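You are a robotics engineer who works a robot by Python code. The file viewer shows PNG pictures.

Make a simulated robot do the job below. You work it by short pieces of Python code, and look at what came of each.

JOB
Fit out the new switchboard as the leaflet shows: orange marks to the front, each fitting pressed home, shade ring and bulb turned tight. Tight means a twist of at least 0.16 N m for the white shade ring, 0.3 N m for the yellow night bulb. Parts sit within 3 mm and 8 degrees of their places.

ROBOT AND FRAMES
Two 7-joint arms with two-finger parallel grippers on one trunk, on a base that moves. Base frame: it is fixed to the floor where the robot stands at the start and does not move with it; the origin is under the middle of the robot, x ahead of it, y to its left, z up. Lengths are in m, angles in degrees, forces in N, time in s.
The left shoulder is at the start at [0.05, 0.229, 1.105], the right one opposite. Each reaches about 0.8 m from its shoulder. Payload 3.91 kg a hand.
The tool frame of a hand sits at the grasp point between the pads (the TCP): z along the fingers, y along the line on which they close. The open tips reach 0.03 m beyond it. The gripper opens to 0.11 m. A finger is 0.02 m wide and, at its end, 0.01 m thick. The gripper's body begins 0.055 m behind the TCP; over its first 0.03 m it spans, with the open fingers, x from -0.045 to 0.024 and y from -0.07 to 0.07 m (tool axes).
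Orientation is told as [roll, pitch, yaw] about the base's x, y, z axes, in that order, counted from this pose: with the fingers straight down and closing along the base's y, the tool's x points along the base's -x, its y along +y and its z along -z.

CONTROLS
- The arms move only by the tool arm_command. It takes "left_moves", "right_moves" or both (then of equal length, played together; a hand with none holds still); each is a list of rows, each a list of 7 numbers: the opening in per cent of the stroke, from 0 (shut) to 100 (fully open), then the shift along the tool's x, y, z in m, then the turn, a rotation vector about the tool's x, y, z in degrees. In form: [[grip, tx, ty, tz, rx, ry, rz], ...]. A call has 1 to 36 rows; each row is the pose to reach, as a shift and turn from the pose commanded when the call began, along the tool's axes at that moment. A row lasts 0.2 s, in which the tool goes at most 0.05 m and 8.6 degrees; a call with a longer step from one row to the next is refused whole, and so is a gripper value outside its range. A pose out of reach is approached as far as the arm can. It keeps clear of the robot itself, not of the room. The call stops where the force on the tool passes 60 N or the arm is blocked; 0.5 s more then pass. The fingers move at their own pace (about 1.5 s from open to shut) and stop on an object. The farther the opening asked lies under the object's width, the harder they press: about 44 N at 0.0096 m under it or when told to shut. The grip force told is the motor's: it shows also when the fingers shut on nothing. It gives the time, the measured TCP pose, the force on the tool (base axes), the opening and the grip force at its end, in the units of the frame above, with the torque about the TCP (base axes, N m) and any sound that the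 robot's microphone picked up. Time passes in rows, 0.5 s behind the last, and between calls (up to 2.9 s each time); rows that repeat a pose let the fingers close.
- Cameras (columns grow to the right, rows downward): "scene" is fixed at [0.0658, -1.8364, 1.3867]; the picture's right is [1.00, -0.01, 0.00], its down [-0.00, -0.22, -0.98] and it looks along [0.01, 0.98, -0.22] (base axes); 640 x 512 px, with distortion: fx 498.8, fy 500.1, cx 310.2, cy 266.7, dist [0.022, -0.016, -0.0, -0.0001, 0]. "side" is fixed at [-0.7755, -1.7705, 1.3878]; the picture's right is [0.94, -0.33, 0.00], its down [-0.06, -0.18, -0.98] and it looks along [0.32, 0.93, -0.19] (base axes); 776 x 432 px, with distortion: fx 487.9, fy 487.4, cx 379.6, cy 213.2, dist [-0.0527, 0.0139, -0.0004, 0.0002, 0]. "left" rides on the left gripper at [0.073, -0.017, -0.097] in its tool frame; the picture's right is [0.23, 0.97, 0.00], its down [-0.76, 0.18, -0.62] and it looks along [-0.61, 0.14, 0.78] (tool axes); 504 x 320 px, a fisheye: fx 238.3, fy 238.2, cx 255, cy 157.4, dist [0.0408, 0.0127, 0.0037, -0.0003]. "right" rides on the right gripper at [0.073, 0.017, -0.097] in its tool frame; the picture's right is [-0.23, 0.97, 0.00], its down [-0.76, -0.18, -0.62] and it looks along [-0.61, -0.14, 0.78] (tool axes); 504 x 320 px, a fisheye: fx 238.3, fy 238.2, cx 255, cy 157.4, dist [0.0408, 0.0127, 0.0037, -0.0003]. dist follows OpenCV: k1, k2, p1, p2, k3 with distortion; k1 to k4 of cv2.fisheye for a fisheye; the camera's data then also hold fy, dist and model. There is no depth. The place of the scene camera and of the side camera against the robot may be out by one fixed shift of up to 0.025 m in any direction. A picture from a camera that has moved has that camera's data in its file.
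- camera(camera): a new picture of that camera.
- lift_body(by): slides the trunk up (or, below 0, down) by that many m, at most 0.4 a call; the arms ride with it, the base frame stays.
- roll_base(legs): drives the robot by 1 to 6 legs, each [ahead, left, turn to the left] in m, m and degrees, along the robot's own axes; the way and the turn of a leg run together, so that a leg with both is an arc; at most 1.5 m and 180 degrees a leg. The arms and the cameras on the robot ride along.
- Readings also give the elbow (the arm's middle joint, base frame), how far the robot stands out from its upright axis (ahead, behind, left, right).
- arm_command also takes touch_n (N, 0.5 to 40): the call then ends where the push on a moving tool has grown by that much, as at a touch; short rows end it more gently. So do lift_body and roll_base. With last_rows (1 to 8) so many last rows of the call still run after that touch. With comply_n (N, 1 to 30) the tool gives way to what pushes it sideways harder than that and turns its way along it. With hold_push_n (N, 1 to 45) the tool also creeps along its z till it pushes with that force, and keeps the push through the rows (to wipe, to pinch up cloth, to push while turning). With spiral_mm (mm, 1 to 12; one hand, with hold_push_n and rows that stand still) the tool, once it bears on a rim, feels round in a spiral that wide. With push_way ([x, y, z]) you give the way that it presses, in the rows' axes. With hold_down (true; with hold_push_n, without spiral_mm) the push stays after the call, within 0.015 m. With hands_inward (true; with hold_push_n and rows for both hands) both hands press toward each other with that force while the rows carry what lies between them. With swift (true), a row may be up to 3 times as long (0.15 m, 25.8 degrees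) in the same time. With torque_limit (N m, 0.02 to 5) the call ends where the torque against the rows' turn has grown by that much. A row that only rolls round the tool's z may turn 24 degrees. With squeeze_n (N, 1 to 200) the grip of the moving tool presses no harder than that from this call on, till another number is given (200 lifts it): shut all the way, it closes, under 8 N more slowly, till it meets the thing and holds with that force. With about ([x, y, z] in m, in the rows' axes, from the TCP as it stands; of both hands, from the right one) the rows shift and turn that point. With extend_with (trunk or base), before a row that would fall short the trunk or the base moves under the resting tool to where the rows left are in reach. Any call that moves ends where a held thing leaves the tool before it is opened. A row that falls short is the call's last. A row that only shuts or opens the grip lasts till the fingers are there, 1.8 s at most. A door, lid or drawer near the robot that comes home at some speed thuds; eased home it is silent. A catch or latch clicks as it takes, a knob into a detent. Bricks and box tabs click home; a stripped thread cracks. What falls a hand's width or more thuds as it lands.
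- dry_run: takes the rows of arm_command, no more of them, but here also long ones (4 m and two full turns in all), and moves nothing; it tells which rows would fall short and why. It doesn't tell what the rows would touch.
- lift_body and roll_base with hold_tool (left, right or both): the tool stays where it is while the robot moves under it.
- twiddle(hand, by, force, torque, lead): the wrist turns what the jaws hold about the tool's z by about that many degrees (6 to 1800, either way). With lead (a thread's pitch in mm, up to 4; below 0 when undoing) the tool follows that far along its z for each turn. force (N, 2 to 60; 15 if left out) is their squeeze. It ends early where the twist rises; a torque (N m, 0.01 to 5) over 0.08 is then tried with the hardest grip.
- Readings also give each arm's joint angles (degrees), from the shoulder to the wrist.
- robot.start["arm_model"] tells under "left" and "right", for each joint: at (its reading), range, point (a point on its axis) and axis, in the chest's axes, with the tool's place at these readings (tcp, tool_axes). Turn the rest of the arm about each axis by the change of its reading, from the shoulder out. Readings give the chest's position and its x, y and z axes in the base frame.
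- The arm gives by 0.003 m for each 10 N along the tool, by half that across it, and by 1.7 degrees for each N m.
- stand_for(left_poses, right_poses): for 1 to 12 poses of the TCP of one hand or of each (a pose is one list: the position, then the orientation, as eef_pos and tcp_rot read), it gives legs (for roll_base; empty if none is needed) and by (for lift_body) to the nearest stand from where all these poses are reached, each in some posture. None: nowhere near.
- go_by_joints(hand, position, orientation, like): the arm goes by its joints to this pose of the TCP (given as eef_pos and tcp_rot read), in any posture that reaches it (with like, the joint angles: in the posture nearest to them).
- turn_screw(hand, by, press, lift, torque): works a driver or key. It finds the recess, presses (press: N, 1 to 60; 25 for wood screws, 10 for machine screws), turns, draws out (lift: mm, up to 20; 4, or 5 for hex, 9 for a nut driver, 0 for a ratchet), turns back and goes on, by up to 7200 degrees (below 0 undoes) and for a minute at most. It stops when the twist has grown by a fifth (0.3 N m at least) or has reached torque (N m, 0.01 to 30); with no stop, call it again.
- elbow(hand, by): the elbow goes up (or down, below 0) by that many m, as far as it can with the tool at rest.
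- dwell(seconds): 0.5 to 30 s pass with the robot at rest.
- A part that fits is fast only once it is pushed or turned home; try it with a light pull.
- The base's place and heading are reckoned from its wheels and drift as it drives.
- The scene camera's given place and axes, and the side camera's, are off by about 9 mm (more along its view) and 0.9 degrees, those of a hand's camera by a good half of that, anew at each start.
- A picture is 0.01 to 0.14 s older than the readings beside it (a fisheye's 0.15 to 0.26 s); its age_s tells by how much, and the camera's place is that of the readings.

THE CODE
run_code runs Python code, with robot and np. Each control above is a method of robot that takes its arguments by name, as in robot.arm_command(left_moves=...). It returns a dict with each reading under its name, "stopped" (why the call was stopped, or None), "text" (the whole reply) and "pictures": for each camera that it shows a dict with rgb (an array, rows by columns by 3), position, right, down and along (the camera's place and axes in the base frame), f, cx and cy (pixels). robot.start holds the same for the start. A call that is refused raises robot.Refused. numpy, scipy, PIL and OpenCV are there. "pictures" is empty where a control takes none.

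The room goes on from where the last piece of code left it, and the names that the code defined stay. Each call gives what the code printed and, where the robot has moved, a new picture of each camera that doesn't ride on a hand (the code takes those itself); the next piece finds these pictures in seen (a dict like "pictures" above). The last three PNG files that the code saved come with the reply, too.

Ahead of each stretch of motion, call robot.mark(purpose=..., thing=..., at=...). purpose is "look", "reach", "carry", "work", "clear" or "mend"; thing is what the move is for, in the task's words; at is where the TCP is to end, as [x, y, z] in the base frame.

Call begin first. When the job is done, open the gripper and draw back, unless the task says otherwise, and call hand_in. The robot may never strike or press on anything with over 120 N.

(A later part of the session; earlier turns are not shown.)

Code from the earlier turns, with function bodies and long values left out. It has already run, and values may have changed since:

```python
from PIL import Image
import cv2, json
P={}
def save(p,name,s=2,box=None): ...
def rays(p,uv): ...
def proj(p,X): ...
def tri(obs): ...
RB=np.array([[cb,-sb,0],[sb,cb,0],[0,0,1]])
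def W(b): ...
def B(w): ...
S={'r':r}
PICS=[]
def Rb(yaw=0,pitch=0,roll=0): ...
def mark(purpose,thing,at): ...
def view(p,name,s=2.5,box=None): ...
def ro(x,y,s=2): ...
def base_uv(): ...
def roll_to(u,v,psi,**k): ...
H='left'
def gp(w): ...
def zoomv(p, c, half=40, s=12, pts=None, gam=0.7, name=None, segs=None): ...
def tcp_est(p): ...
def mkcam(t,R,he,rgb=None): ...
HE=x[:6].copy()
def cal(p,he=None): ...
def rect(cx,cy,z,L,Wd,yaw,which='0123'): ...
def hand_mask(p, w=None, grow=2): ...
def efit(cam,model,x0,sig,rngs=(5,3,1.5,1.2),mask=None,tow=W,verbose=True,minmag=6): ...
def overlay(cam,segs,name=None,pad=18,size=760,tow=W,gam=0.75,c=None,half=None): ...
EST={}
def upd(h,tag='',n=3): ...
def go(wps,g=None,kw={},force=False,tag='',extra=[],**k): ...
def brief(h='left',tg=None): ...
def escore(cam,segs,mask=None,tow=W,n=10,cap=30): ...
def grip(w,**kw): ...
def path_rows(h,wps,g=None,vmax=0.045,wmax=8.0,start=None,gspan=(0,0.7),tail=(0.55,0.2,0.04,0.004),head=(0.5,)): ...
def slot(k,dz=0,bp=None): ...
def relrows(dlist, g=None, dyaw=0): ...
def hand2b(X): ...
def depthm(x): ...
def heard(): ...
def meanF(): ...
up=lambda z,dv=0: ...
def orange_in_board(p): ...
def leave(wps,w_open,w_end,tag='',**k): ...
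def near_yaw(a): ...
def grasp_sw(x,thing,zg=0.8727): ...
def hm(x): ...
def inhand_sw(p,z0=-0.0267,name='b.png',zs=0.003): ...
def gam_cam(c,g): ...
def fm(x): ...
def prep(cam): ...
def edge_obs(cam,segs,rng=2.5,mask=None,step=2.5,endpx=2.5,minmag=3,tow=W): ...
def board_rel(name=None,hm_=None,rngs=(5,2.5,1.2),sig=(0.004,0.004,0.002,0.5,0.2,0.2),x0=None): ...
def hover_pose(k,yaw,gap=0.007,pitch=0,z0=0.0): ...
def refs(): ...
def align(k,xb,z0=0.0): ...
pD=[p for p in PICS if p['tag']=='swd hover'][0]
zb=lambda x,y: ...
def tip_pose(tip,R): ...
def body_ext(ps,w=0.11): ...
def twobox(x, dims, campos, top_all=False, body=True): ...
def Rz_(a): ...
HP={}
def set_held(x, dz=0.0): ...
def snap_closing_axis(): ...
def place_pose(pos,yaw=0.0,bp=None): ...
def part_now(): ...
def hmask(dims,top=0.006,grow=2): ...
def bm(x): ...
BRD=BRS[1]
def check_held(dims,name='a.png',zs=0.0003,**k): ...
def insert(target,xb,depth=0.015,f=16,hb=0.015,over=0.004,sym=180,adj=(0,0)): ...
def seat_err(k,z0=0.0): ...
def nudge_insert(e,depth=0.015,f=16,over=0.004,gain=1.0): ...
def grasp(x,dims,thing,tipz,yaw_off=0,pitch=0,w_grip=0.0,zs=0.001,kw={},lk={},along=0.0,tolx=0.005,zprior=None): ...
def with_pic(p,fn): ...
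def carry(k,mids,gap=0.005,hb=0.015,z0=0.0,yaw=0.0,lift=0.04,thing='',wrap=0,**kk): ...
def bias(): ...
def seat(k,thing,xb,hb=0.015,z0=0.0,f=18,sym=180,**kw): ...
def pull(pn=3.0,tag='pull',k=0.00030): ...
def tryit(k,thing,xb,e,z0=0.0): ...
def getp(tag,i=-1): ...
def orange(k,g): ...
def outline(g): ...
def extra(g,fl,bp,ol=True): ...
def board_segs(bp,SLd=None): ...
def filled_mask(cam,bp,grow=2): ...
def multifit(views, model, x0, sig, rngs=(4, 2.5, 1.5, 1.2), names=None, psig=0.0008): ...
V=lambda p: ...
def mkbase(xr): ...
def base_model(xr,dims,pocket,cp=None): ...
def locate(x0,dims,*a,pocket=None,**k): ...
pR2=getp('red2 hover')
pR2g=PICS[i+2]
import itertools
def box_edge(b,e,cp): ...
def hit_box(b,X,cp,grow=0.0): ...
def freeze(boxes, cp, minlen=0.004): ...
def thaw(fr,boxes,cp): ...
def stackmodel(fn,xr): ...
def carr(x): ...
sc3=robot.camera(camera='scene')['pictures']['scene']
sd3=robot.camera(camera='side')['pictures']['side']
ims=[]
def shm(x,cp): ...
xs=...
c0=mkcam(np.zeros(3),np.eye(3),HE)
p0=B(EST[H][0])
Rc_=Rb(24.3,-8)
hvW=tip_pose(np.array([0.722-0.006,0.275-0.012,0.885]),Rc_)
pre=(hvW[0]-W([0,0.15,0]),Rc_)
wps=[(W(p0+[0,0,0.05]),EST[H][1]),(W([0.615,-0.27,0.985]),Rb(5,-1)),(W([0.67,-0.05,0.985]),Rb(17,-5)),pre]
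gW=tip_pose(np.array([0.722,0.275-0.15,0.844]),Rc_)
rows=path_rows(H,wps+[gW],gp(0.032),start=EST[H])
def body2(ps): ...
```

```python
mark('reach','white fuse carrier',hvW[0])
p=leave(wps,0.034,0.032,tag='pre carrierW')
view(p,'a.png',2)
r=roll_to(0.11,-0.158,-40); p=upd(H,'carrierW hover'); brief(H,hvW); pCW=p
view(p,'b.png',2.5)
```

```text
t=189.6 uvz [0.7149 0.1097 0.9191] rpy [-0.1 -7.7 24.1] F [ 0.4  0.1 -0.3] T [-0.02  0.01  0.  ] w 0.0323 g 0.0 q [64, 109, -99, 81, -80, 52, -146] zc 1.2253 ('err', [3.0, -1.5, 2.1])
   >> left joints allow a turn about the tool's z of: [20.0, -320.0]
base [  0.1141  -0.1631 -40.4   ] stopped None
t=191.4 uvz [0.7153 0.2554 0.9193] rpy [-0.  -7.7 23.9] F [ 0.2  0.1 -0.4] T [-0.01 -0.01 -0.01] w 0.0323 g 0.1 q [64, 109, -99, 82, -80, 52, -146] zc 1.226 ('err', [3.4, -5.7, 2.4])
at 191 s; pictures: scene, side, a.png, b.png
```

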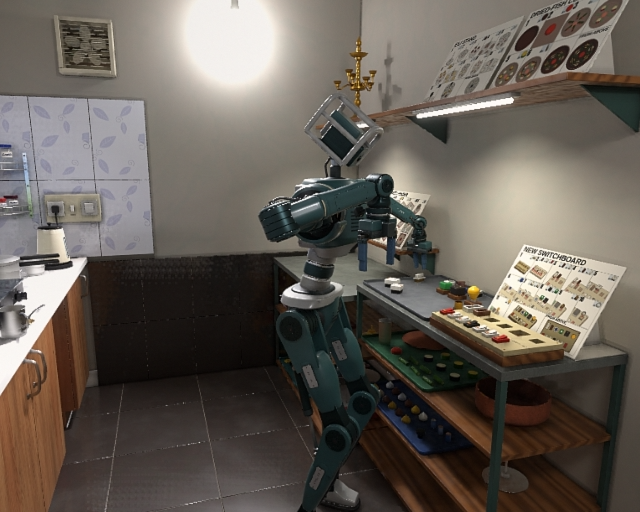

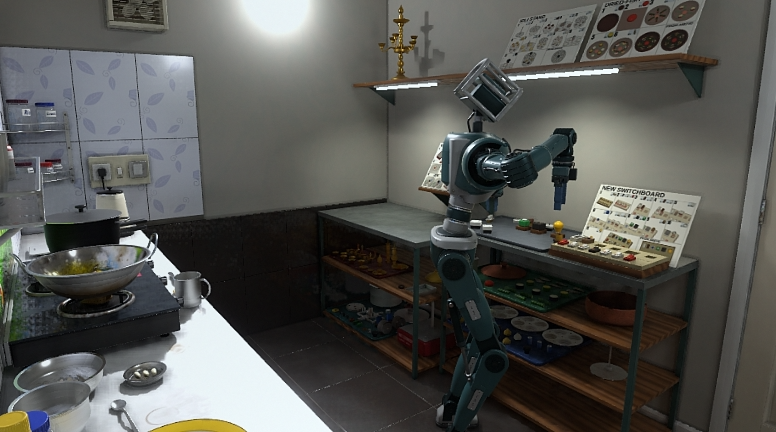

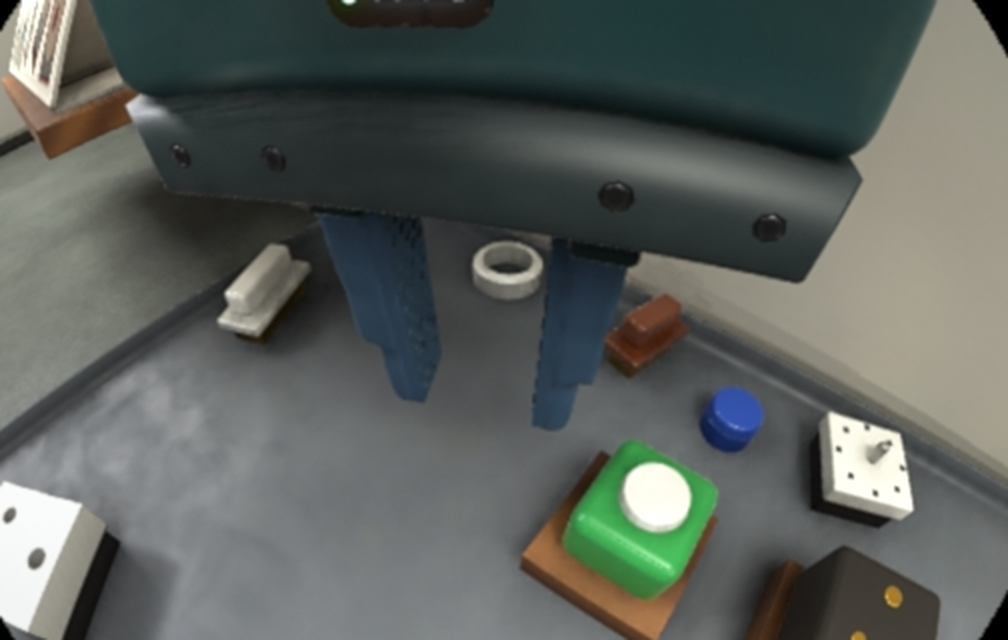

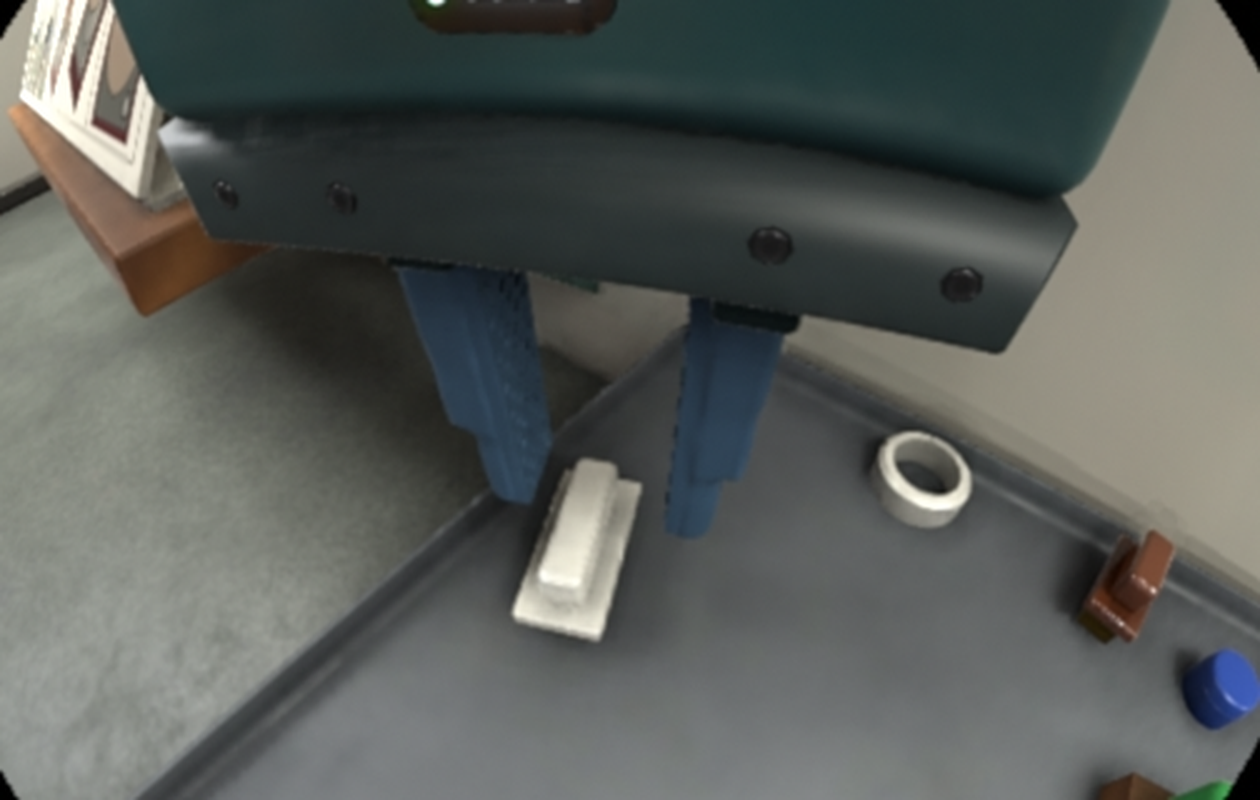

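```python
pPC=getp('pre carrierW')
X,e=tri([(cal(pPC),ro(48,158,2)),(cal(pCW),ro(143,316,2.5))]); print('shelf corner low',B(X),e)
X,e=tri([(cal(pPC),ro(36,124,2)),(cal(pCW),ro(115,260,2.5))]); print('shelf corner top',B(X),e)
def fixed(fn,dims,xr,cp=None):
    cp=B(S['cam']['position']) if cp is None else cp
    f=lambda x:fn(np.r_[x[:4],dims]); fr=freeze(f(np.array(xr,float)),cp)
    return lambda x:thaw(fr,f(x),cp)
def loc2(fn,dims,x0,span=0.004,yspan=3,zs=0.0008,name='a.png',mask=None,rngs=(2,1.5,1.2)):
    cam=S['cam']; mk=S['mask'] if mask is None else mask; x=np.array(x0[:4],float)
    if span:
        segs=np.array(fixed(fn,dims,x)(x)); lc=(segs-x[:3])@Rz_(x[3]); best=(-1,x)
        for d in itertools.product(np.arange(-span,span+1e-9,0.0008),np.arange(-span,span+1e-9,0.0008),np.arange(-yspan,yspan+1e-9,3)):
            xx=x+[d[0],d[1],0,d[2]]; v=escore(cam,list(lc@Rz_(xx[3]).T+xx[:3]),mk,cap=70)
            if v>best[0]: best=(v,xx)
        x=best[1]
    m=fixed(fn,dims,x); x=efit(cam,m,x,[0.003,0.003,zs,2],mask=mk,rngs=rngs); sc_=escore(cam,m(x),mk); print('score',round(float(sc_),2))
    if name: overlay(cam,m(x),name,pad=25,size=600)
    return x,sc_
DCW=np.array([0.0591,0.0271,0.0062,0.0469,0.0124,0.0161,0.050,0.020,0.013])
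xw,s_=loc2(carr,DCW,[0.7223,0.2752,0.8356,24.3],0.005,3,zs=0.001)
print(body2(tip_pose(np.array([xw[0],xw[1],xw[2]+0.0085]),Rb(xw[3],-8))))
```

```text
shelf corner low [0.6555 0.3454 0.9408] [0.00035455952195092346, 0.0003545595219508973]
shelf corner top [0.6551 0.3304 0.9617] [0.0006070952416189288, 0.0006070952416189929]
fit [ 0.7258  0.2715  0.8368 23.8277] n 82 rms 0.29 per edge [22, 22, 12, 1, 0, 0, 17, 0, 2, 1, 5]
score 5.1
(array([0.614, 0.183, 0.928]), array([0.777, 0.334, 1.002]))
at 191 s; pictures: a.png
```

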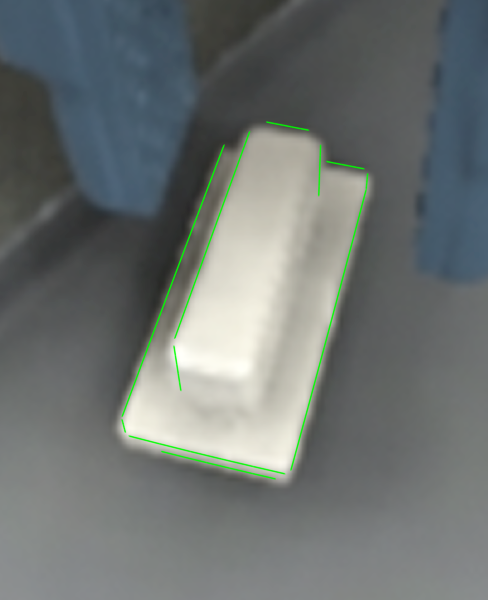

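```python
def carrT(x):
    b=carr(x); b[2]=b[2][:8]+('x',); return b
xw,s_=loc2(carrT,DCW,[0.724,0.2715,0.8358,24.0],0.003,0,zs=0.001)
m1,f1=zoomv(pPC,ro(60,125,2),30,10,gam=0.8); m2,f2=zoomv(pCW,ro(140,260,2.5),50,6,gam=0.8)
Image.fromarray(np.concatenate([m1,m2],1)).save('b.png')
```

```text
fit [ 0.7258  0.2717  0.8362 23.8383] n 79 rms 0.35 per edge [22, 22, 12, 2, 0, 0, 17, 1, 2, 1]
score 5.06
at 191 s; pictures: a.png, b.png
```

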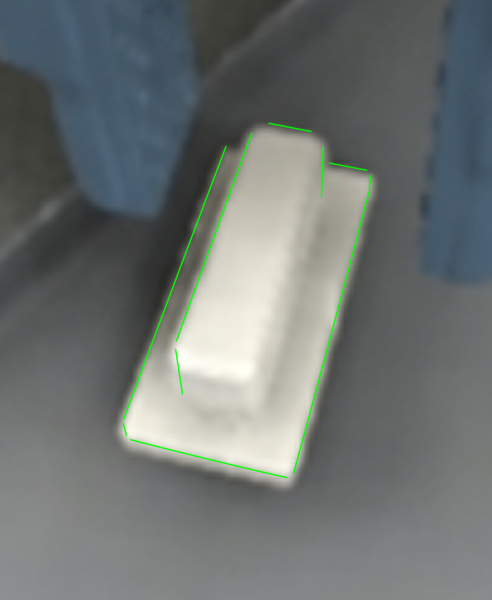

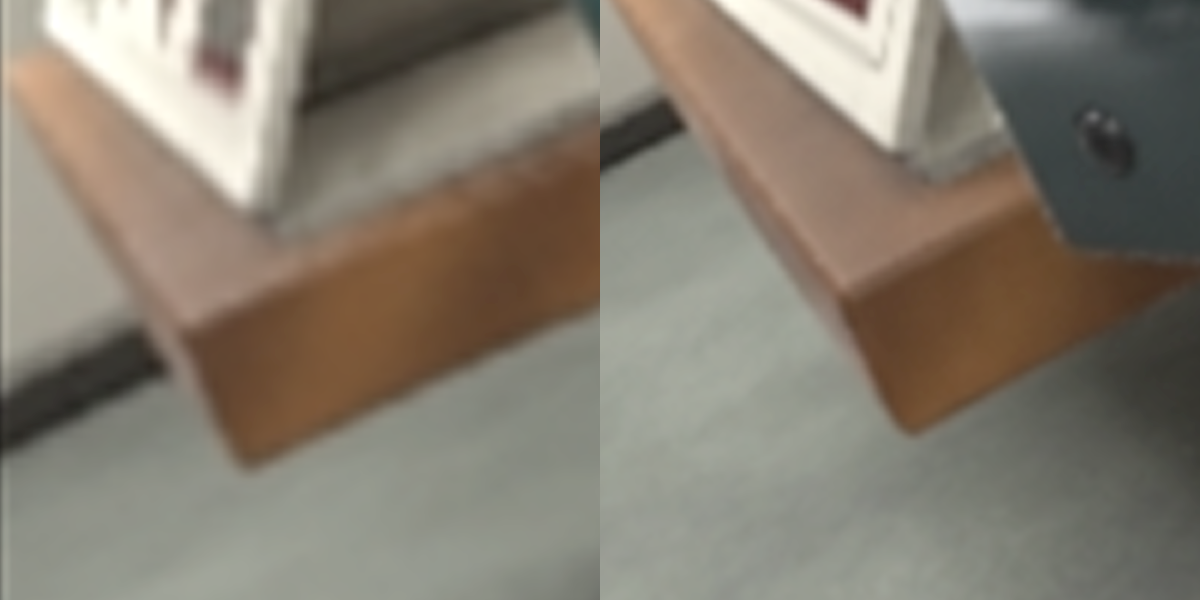

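```python
for a,b in [((190,335),(248,297)),((248,470),(310,436))]:
    X,e=tri([(cal(pPC),f1(*a)),(cal(pCW),f2(*b))]); print('shelf corner',B(X),e)
def shifted(v,d):
    c=dict(v[0]); c['position']=np.array(c['position'])+W(np.array(d,float)); return (c,v[1])
dsh=[0.003,-0.0037,0]
vs=[shifted(V(pR2),dsh),shifted(V(pR2g),dsh),shifted(V(pPC),dsh),V(pCW)]
x0=np.r_[0.7252,0.2715,0.8358,24.0,DCW]
x=multifit(vs,stackmodel(carrT,x0),x0,[.003,.003,.001,3,.003,.003,.001,.003,.002,.003,.002,.0005,.002],rngs=(2.5,2,1.5,1.2),names='b.png')
```

```text
shelf corner [0.6563 0.3496 0.9546] [0.0004786936991996312, 0.000478693699199275]
shelf corner [0.656  0.3481 0.9393] [0.00021815352995392833, 0.00021815352995382538]
fit [ 0.7261  0.2716  0.8362 24.1913  0.059   0.0277  0.0053  0.0466  0.0128  0.0162  0.05    0.02    0.013 ] [(96, 0.2), (106, 0.2), (51, 0.26), (102, 0.27)] [-0.5  0.3  0.6 -0.2 -0.2  1.   1.  -0.6 -0.2  0.1  0.6 -1.1]
at 191 s; pictures: b.png
```

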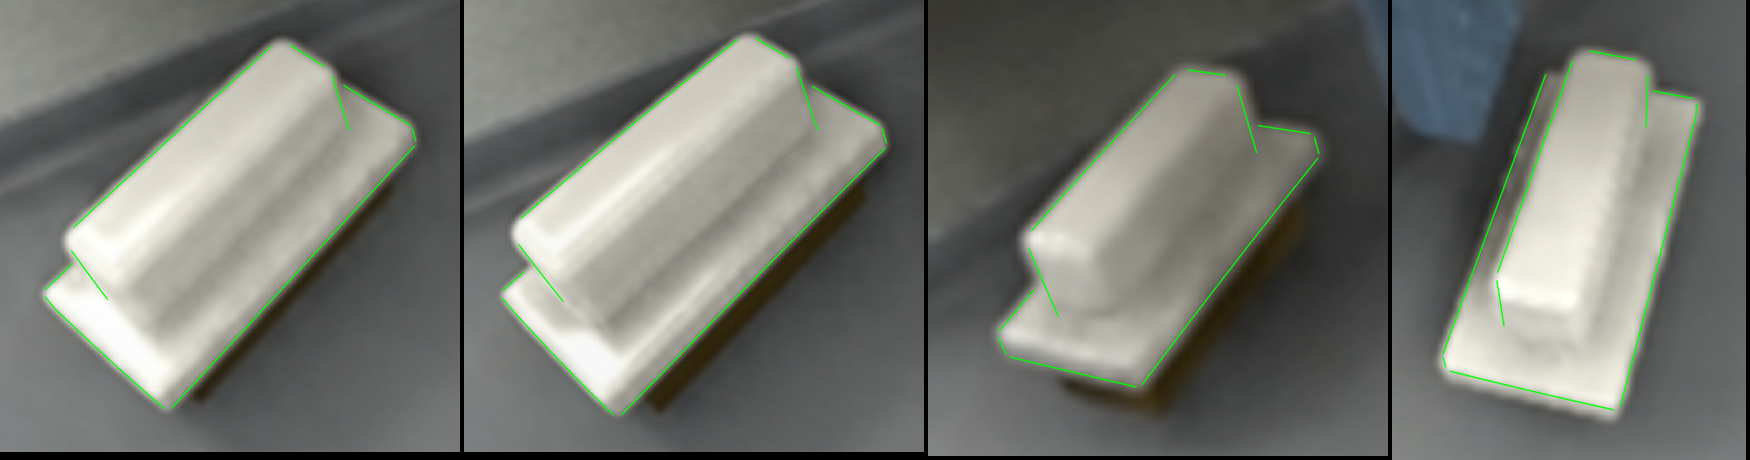

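```python
DCW=np.array([0.059,0.0277,0.0053,0.0466,0.0128,0.0162,0.050,0.020,0.013])
xw=np.array([0.7262,0.2722,0.8354,24.1])
def grasp2(x,fn,dims,thing,tipz,yaw_off=0,pitch=0,w_grip=0.0,zs=0.0007,kw={},along=0.0,smin=2.6,R=None,snapax=True,g=None,span=0.0024):
    R=Rb(near_yaw(x[3]+yaw_off),pitch) if R is None else R; hd_=RB.T@R@np.array([-1.,0,0]); hd_[2]=0
    ps=tip_pose(np.array([x[0],x[1],x[2]+tipz])+along*hd_/np.linalg.norm(hd_),R); mark('reach',thing,ps[0])
    c0=B(EST[H][0]); c1=B(ps[0]); wps=[ps]
    if np.linalg.norm((c1-c0)[:2])>0.006: wps=[(W(np.r_[c1[:2]+0.1*(c0-c1)[:2],c1[2]+0.55*(c0[2]-c1[2])]),R),ps]
    p=go(wps,g=g,vmax=0.02,tag='low',tail=(0.5,0.12,0.02))
    z=x[2]
    x,sc_=loc2(fn,dims,[x[0],x[1],z,x[3]],span,0,zs=zs,name='a.png'); set_held(x); S['xlow']=x
    if sc_>smin and abs(HP['p'][1])<0.0045 and not S['r']['stopped']:
        p=grip(w_grip,**kw); x,sc_=loc2(fn,dims,[x[0],x[1],z,x[3]],span,0,zs=zs,mask=hand_mask(p,grow=1),name='b.png'); set_held(x)
        if snapax: snap_closing_axis()
        S['xg']=x; return True
    print('NOT AS EXPECTED'); view(p,'l.png',2); return False
ok=grasp2(xw,carrT,DCW,'white fuse carrier',0.0095,pitch=-8)
```

```text
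t=192.9 uvz [0.7222 0.27   0.8773] rpy [-0.  -7.7 24. ] F [-0.1  0.2 -0.8] T [ 0.01 -0.02  0.02] w 0.0323 g 0.0 q [64, 104, -107, 74, -73, 45, -151] zc 1.2238 ('err', [0.1, -0.4, 0.4])
   >> left joints allow a turn about the tool's z of: [20.0, -320.0]
fit [ 0.7243  0.2713  0.8371 23.745 ] n 92 rms 0.36 per edge [15, 28, 16, 2, 20, 3, 4, 4]
score 4.47
in tool (mm) [ 2.99  0.35 40.22] axes [[-0.991, -0.004, -0.135], [-0.004, 1.0, -0.001], [0.135, -0.0, -0.991]]
t=193.7 uvz [0.7222 0.27   0.8772] rpy [-0.  -7.7 24. ] F [ 1.   0.9 -0.3] T [-0.01  0.03 -0.01] w 0.0127 g 43.9 q [64, 104, -107, 74, -73, 45, -151] zc 1.2238 
   >> left joints allow a turn about the tool's z of: [20.0, -320.0]
fit [ 0.7246  0.2718  0.8359 24.2816] n 47 rms 0.3 per edge [12, 11, 16, 0, 4, 0, 4]
score 3.19
in tool (mm) [ 2.63  0.68 41.34] axes [[-0.991, 0.005, -0.135], [0.005, 1.0, -0.001], [0.135, -0.002, -0.991]]
at 194 s; pictures: scene, side, a.png, b.png
```

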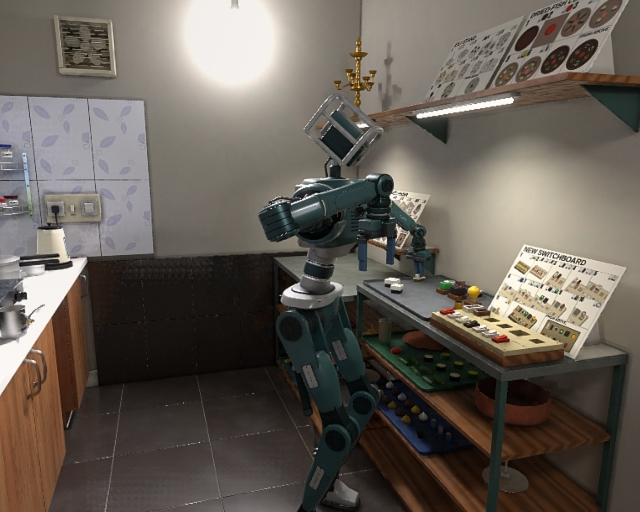

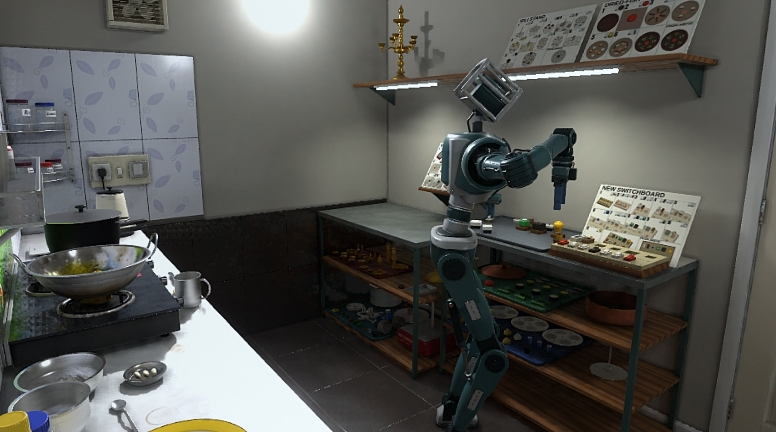

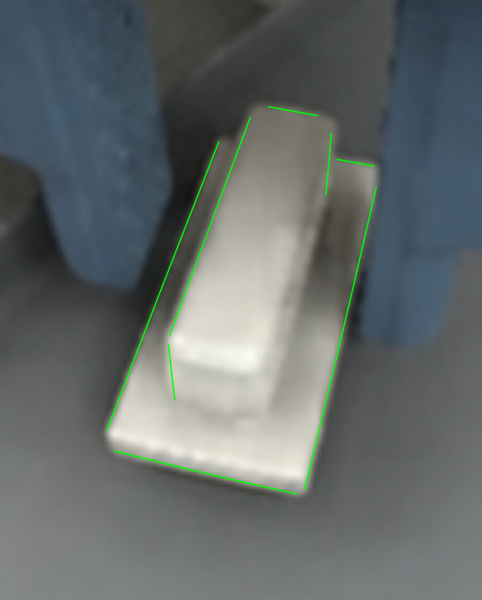

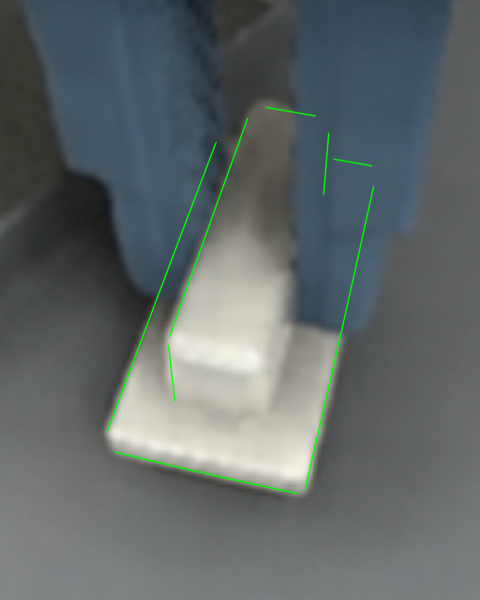

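```python
plow=getp('low'); pg=getp('grip')
def carrA(x):
    cx,cy,z,yaw,L,Wd,hp,hl,hw,hh,l,w,hb=x
    return [(cx,cy,z,z+hp,L,Wd,yaw,0.0008,'s'),(cx,cy,z+hp-0.003,z+hp+hh,hl,hw,yaw,0.002,'sn'),(cx,cy,z-hb,z,l,w,yaw,0,'x')]
for z_ in (0.8352,0.8359,0.8366):
  x0=np.r_[0.7252,0.2717,z_,24.0,DCW]
  for vv in ([V(pCW)],[V(plow)],[V(pCW),V(plow)]):
    x=multifit(vv,stackmodel(carrA,x0),x0,[.003,.003,.00005,3,.001,.001,.0002,.001,.001,.0003,.002,.0005,.002],rngs=(2.5,2,1.5,1.2),names='b.png',psig=0.00005)
x0=np.r_[0.7252,0.2717,0.8359,24.0,DCW]
x=multifit([V(pCW),V(plow)],stackmodel(carrA,x0),x0,[.003,.003,.003,3,.002,.002,.001,.002,.001,.002,.002,.0005,.002],rngs=(2.5,2,1.5,1.2),names='b.png',psig=0.0002)
```

```text
fit [ 0.726   0.2721  0.8352 23.8411  0.0586  0.0277  0.0052  0.0473  0.0131  0.0154  0.05    0.02    0.013 ] [(105, 0.27)] [ 0.  0. -0.]
fit [ 0.7255  0.2721  0.8352 23.9932  0.0602  0.0279  0.0053  0.049   0.0134  0.0156  0.05    0.02    0.013 ] [(114, 0.26)] [0. 0. 0.]
fit [ 0.7257  0.2721  0.8352 23.94    0.0596  0.0278  0.0054  0.0485  0.0132  0.0156  0.05    0.02    0.013 ] [(107, 0.39), (112, 0.31)] [ 0.4 -0.  -0.  -0.3  0.   0. ]
fit [ 0.7257  0.2718  0.8359 23.8573  0.0584  0.0276  0.0052  0.0469  0.0129  0.0155  0.05    0.02    0.013 ] [(106, 0.29)] [ 0.  0. -0.]
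fit [ 0.7251  0.2718  0.8359 23.9927  0.0599  0.0277  0.0053  0.0487  0.0133  0.0155  0.05    0.02    0.013 ] [(114, 0.26)] [-0.  0.  0.]
fit [ 0.7258  0.272   0.8359 24.0051  0.0581  0.0277  0.0053  0.0484  0.0135  0.0147  0.05    0.02    0.013 ] [(106, 0.29), (113, 0.24)] [-0.  -0.2 -0.1  0.   0.2  0.1]
fit [ 0.7253  0.2715  0.8366 23.859   0.0581  0.0275  0.0052  0.0468  0.0129  0.0154  0.05    0.02    0.013 ] [(106, 0.28)] [ 0. -0. -0.]
fit [ 0.7255  0.272   0.8366 24.0725  0.0577  0.0275  0.0052  0.0484  0.0136  0.0146  0.05    0.02    0.013 ] [(113, 0.22)] [ 0.  0. -0.]
fit [ 0.7255  0.2717  0.8366 24.0027  0.0579  0.0275  0.0052  0.0482  0.0134  0.0146  0.05    0.02    0.013 ] [(106, 0.28), (113, 0.24)] [-0.  -0.2 -0.   0.   0.2  0.1]
fit [ 0.7225  0.2693  0.8404 23.9661  0.0556  0.0262  0.0073  0.0467  0.0129  0.0137  0.05    0.02    0.013 ] [(102, 0.29), (113, 0.25)] [ 0.5  0.1 -0.  -0.8 -0.1  0. ]
at 194 s; pictures: b.png
```

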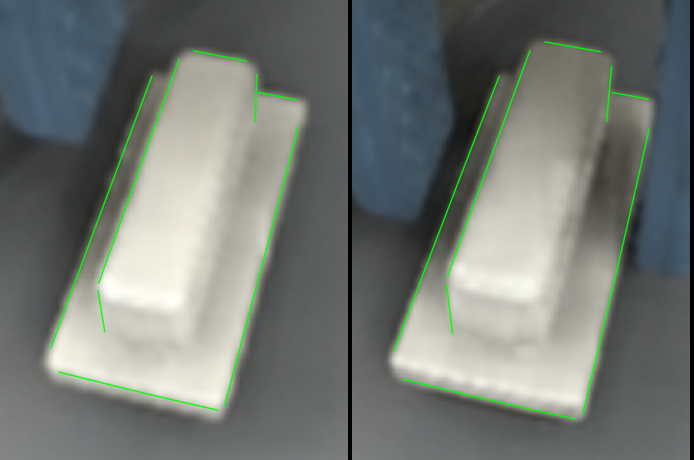

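```python
set_held([0.7254,0.2718,0.8359,24.0]); snap_closing_axis(); HP['p'][0]+=0.0003; HP['p'][1]=0.00025
def hmask2(fn,dims,grow=2):
    c0=mkcam(np.zeros(3),np.eye(3),HE); m=np.zeros((320,504),np.uint8)
    for b in fn(np.r_[0,0,0,0,dims]):
        pts=np.array([[b[0]+a*b[4]/2,b[1]+c*b[5]/2,z] for a in(-1,0,1) for c in(-1,0,1) for z in b[2:4]])@HP['R'].T+HP['p']
        cv2.fillConvexPoly(m,cv2.convexHull(proj(c0,pts).round().astype(np.int32)),1)
    return cv2.dilate(m,np.ones((2*grow+1,2*grow+1),np.uint8))>0
HM=hmask2(carr,DCW,3)
BRD_II=BRD.copy(); BRD=BRD+[0.002,-0.003,0,0,0,0]
p=carry('B1',[(0.69,0.15,0.96,0.2),(0.64,-0.08,0.98,0.6)],gap=0.007,hb=0.013,z0=0.016,lift=0.03,thing='white fuse carrier')
view(p,'b.png',2.5)
xb=board_rel('a.png',HM,rngs=(8,5,2.5,1.2))
```

```text
in tool (mm) [ 1.93  0.37 41.43] axes [[-0.991, 0.0, -0.135], [0.0, 1.0, -0.001], [0.135, -0.001, -0.991]]
t=197.9 uvz [ 0.5937 -0.3429  0.9386] rpy [ 0.  -7.8  0.4] F [-0.6  0.1  0.1] T [ 0.04 -0.05 -0.02] w 0.0127 g 43.7 q [70, 37, -80, 97, -114, 90, -81] zc 1.2253 ('err', [1.5, 1.5, -4.1])
   >> left joints allow a turn about the tool's z of: [90.0, -270.0]
fit [ 0.4914 -0.3423  0.8656 -0.0998  0.0878 -0.1187] n 261 rms 0.19 per edge 
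TCP in board frame (mm) [102.48  -0.39  72.81]
at 198 s; pictures: scene, side, b.png, a.png
```

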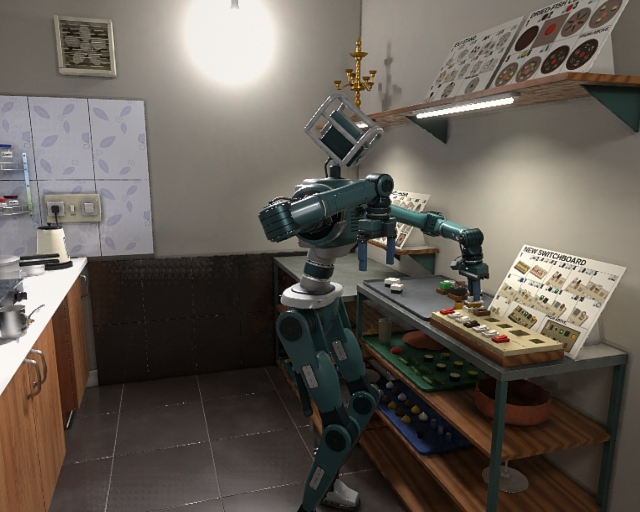

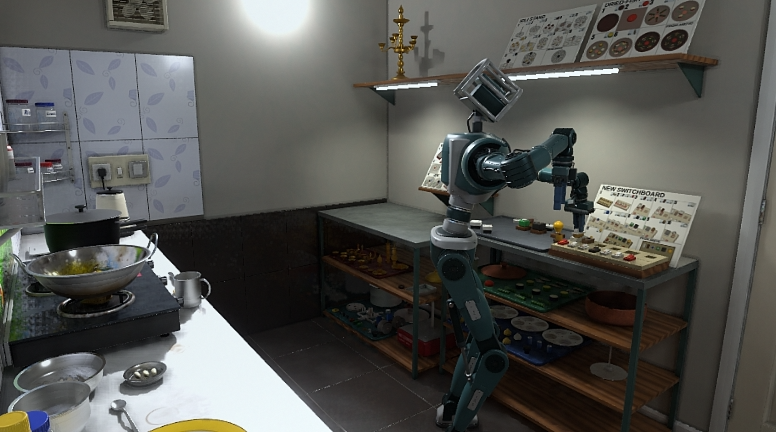

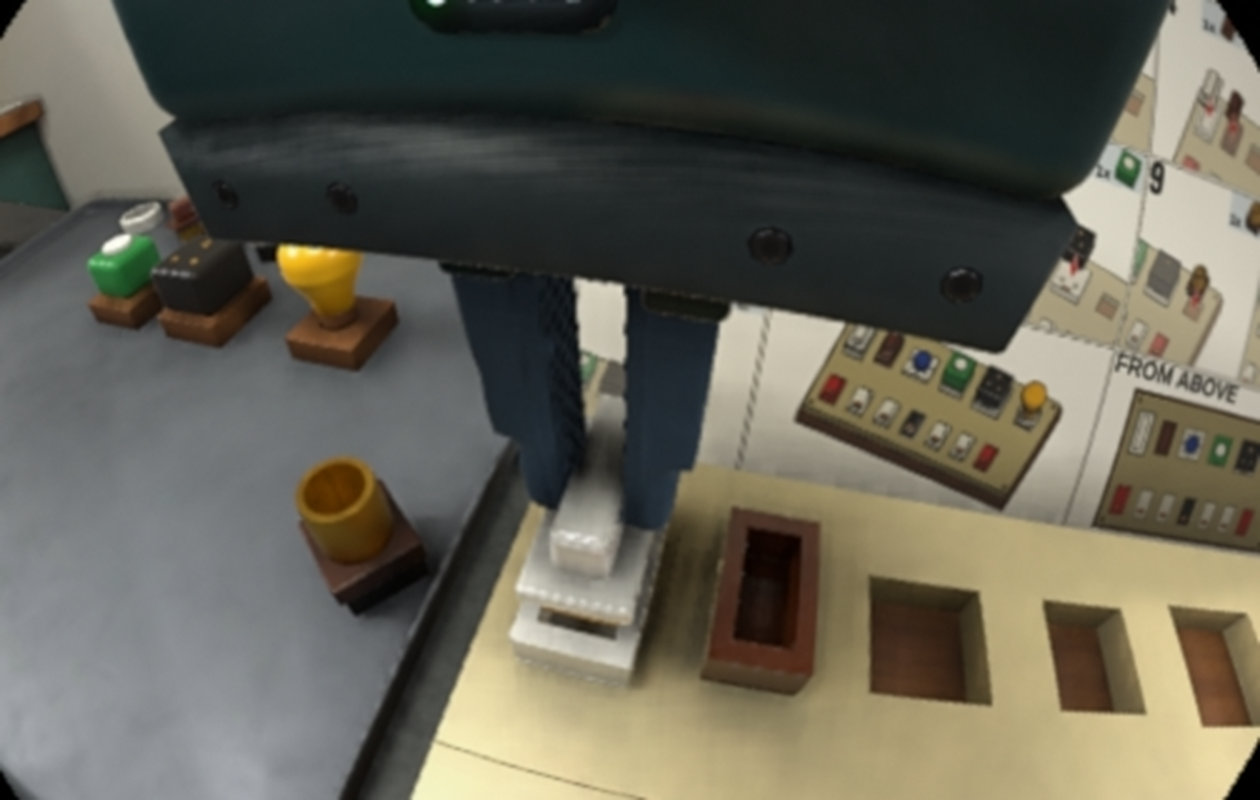

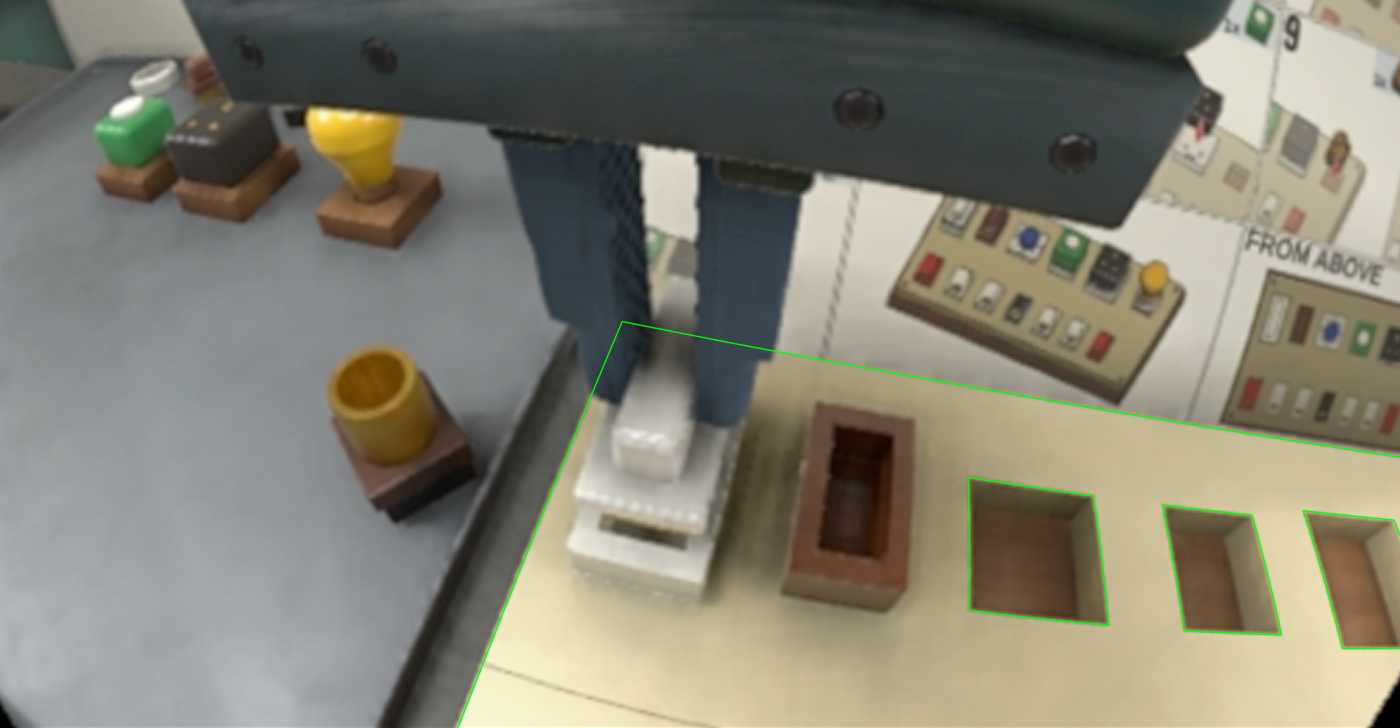

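```python
BRD=np.r_[xb[:4],0,0]; pB1c=P['left']
pp,Rm=part_now(); yw=np.degrees(np.arctan2(Rm[1,0],Rm[0,0])); print(pp,yw,slot('B1',0.016,xb))
cp=B(S['cam']['position'])
s1=slot('B1',0.016,xb); s2=slot('B2',0.016,xb)
segs=rect(*s1,0.051,0.021,xb[3],'2')+rect(*s1,0.064,0.032,xb[3],'123')+rect(*s2,0.037,0.017,xb[3])+rect(*s2,0.050,0.028,xb[3])+fixed(carrA,DCW,[*pp,yw])([*pp,yw])+rect(pp[0],pp[1],pp[2]-0.013,0.05,0.02,yw,'2')
a=overlay(S['cam'],segs,None,pad=6,size=1000); b=overlay(S['cam'],segs,None,pad=6,size=1000,gam=1.0)
Image.fromarray(a).save('a.png'); zoomv(S['cam'],ro(580,600,2.5),40,11,name='b.png',gam=1.0)
```

```text
[ 0.5971 -0.3427  0.8973] 0.3574239847169325 [ 0.5943 -0.3424  0.8818]
at 198 s; pictures: a.png, b.png
```

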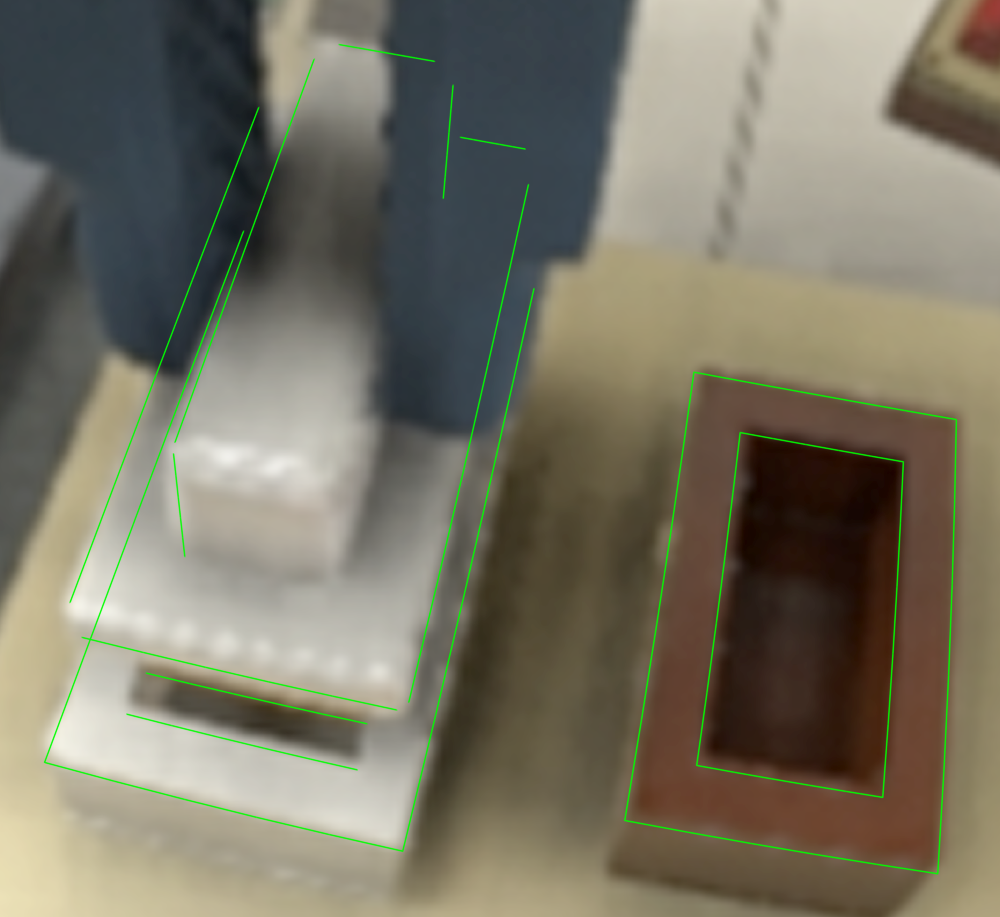

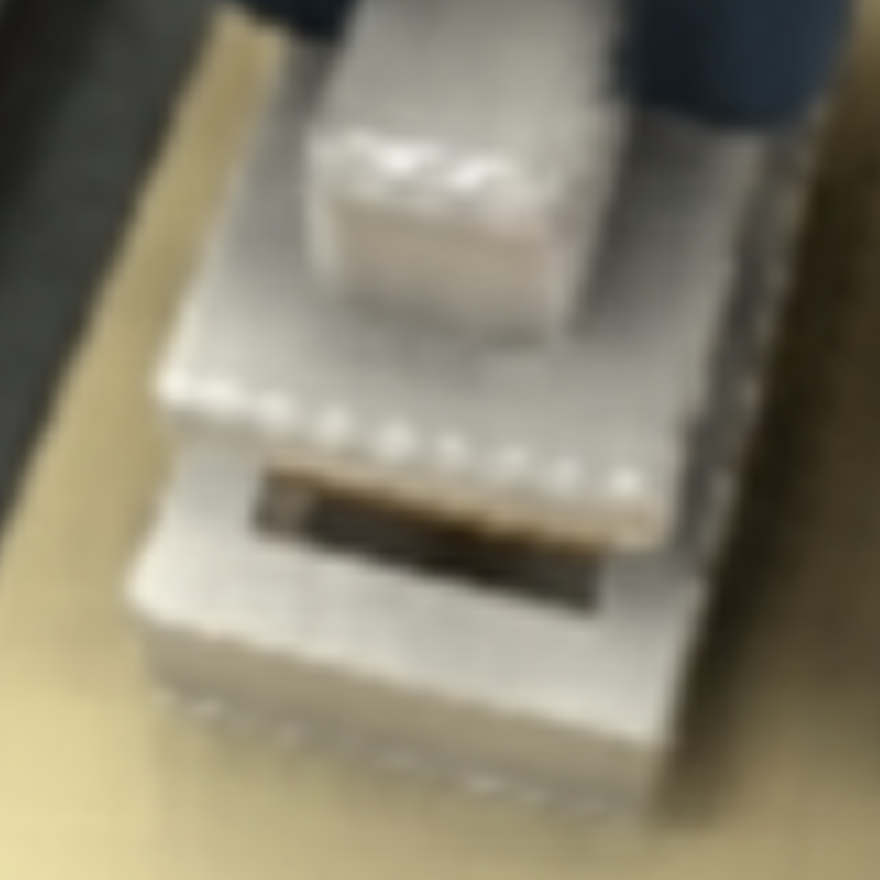

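```python
mark('work','white fuse carrier',place_pose(slot('B1',0.016,xb),0,xb)[0])
ok,xb,e=seat('B1','white fuse carrier',xb,hb=0.013,z0=0.016,f=16); print(S['hd']); view(P['left'],'a.png',2)
```

```text
to go (mm) [ -2.85   0.29 -15.46] dyaw -0.46 gap 2.5 tilt [-0.08 -0.01]
t=200.2 uvz [ 0.5908 -0.3444  0.9253] rpy [ 0.  -7.8 -0.1] F [-1.5  1.4  2.9] T [0.01 0.05 0.04] w 0.0127 g 44.0 q [68, 37, -81, 96, -115, 89, -81] zc 1.2251 
   >> left joints allow a turn about the tool's z of: [90.0, -280.0]
   >> heard: snap, pop
   >> stopped in row 8 (left hand): the force on the tool changed by as much as was asked; the commanded pose now lies on the row's line, as far along as the tool got
fit [ 0.4909 -0.3436  0.8664 -0.19    0.0598 -0.0421] n 259 rms 0.12 per edge 
TCP in board frame (mm) [99.97 -0.42 58.82]
part - seat (mm) [ 0.45 -0.3   1.47]
NO SNAP
heard: snap, pop
at 200 s; pictures: scene, side, a.png
```

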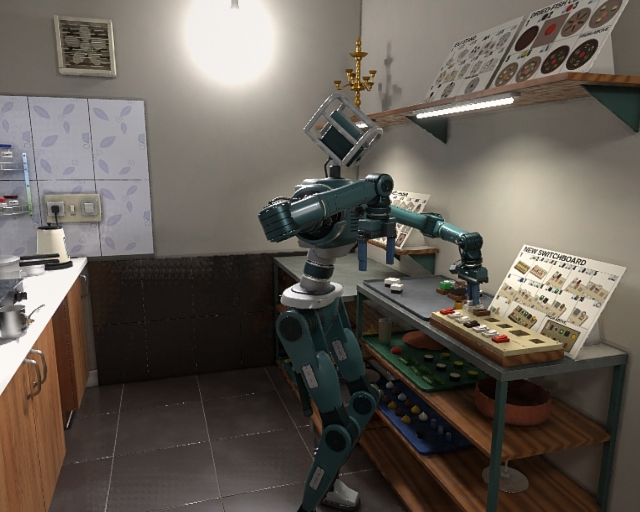

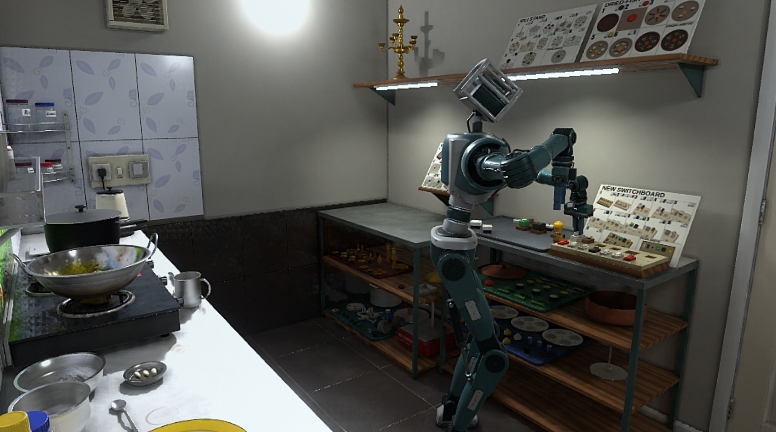

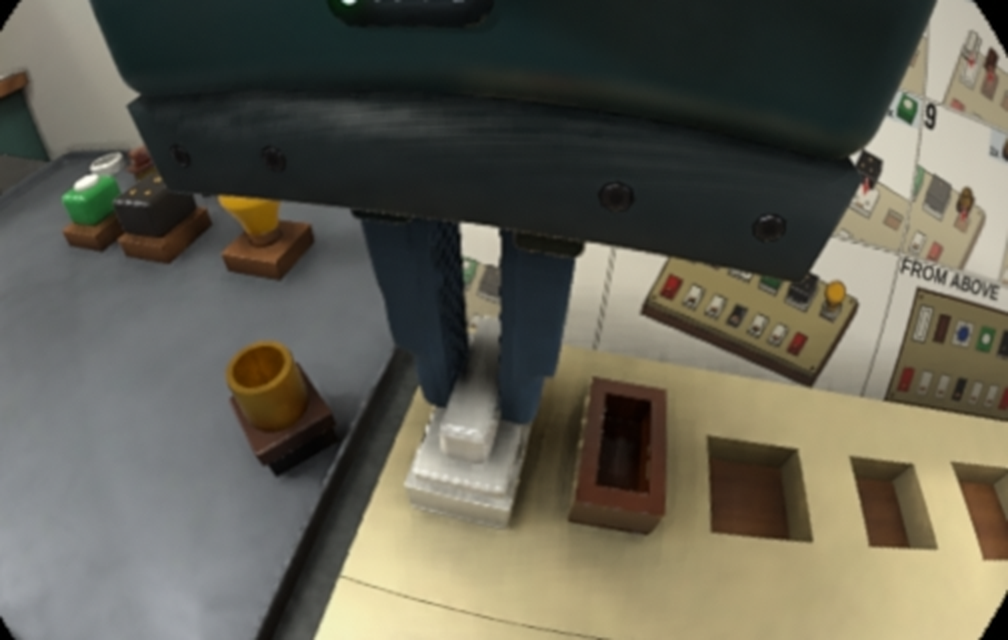

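```python
tg=[p['tag'] for p in PICS]
for i,p in enumerate(PICS):
    if p['tag']=='clear': print([(PICS[j]['tag'],B(tcp_est(PICS[j])[0])[2].round(4)) for j in range(i-3,i+3)])
s1=slot('B1',0.016,xb)
segs=rect(*s1,0.064,0.032,xb[3],'123')+rect(s1[0],s1[1],s1[2]-0.016,0.064,0.032,xb[3],'2')+rect(*s1,0.059,0.0277,xb[3],'2')
L=[proj(S['cam'],W(np.linspace(a,b,6))) for a,b in segs]
a=zoomv(S['cam'],ro(580,580,2.5),40,9,gam=1.0)[0]; b=zoomv(S['cam'],ro(580,580,2.5),40,9,gam=1.0,segs=L)[0]
Image.fromarray(np.concatenate([a,b],1)).save('a.png'); print(S['r']['text'])
```

```text
[('in', np.float64(0.902)), ('pull', np.float64(0.902)), ('pull', np.float64(0.9043)), ('clear', np.float64(0.9237)), ('in', np.float64(0.9014)), ('pull', np.float64(0.9014))]
[('F4 hover', np.float64(0.9205)), ('in', np.float64(0.9031)), ('pull', np.float64(0.9031)), ('clear', np.float64(0.9216)), ('in', np.float64(0.902)), ('pull', np.float64(0.902))]
t: 200.2
left_eef_pos: [0.6604, -0.1771, 0.9246]
left_tcp_rot: [0.0, -7.8, 15.2]
left_force: [-1.8, 1.0, 2.9]
left_ft_torque: [0.0, 0.05, 0.04]
left_gripper_width: 0.0127
left_grip_force: 44.0
left_joint angles: [68.3, 36.7, -80.9, 96.2, -115.3, 89.0, -81.2]
left_elbow: [0.5856, 0.1117, 1.1315]
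right_eef_pos: [0.2638, -0.518, 1.1288]
right_tcp_rot: [0.1, -0.4, -46.3]
right_force: [0.1, -0.9, -0.5]
right_ft_torque: [0.02, -0.02, 0.01]
right_gripper_width: 0.1096
right_grip_force: 0.2
right_joint angles: [108.4, 85.9, -84.7, 139.3, -71.1, 104.0, -102.7]
right_elbow: [0.0022, -0.6452, 1.2387]
left joints allow a turn about the tool's z of: [90.0, -280.0]
trunk travel left (down, up): [-0.445, 0.058]
robot x, y, heading: [0.153, -0.1267, -25.1]
stands out: [0.534, 0.295, 0.464, 0.599]
chest position: [0.1491, -0.1252, 1.2251]
chest axes: [[0.9072, -0.4208, 0.0005], [0.4208, 0.9072, 0.0001], [-0.0005, 0.0001, 1.0]]
heard: snap, pop
stops so far: 1
stopped in row 8 (left hand): the force on the tool changed by as much as was asked; the commanded pose now lies on the row's line, as far along as the tool got
at 200 s; pictures: a.png
```

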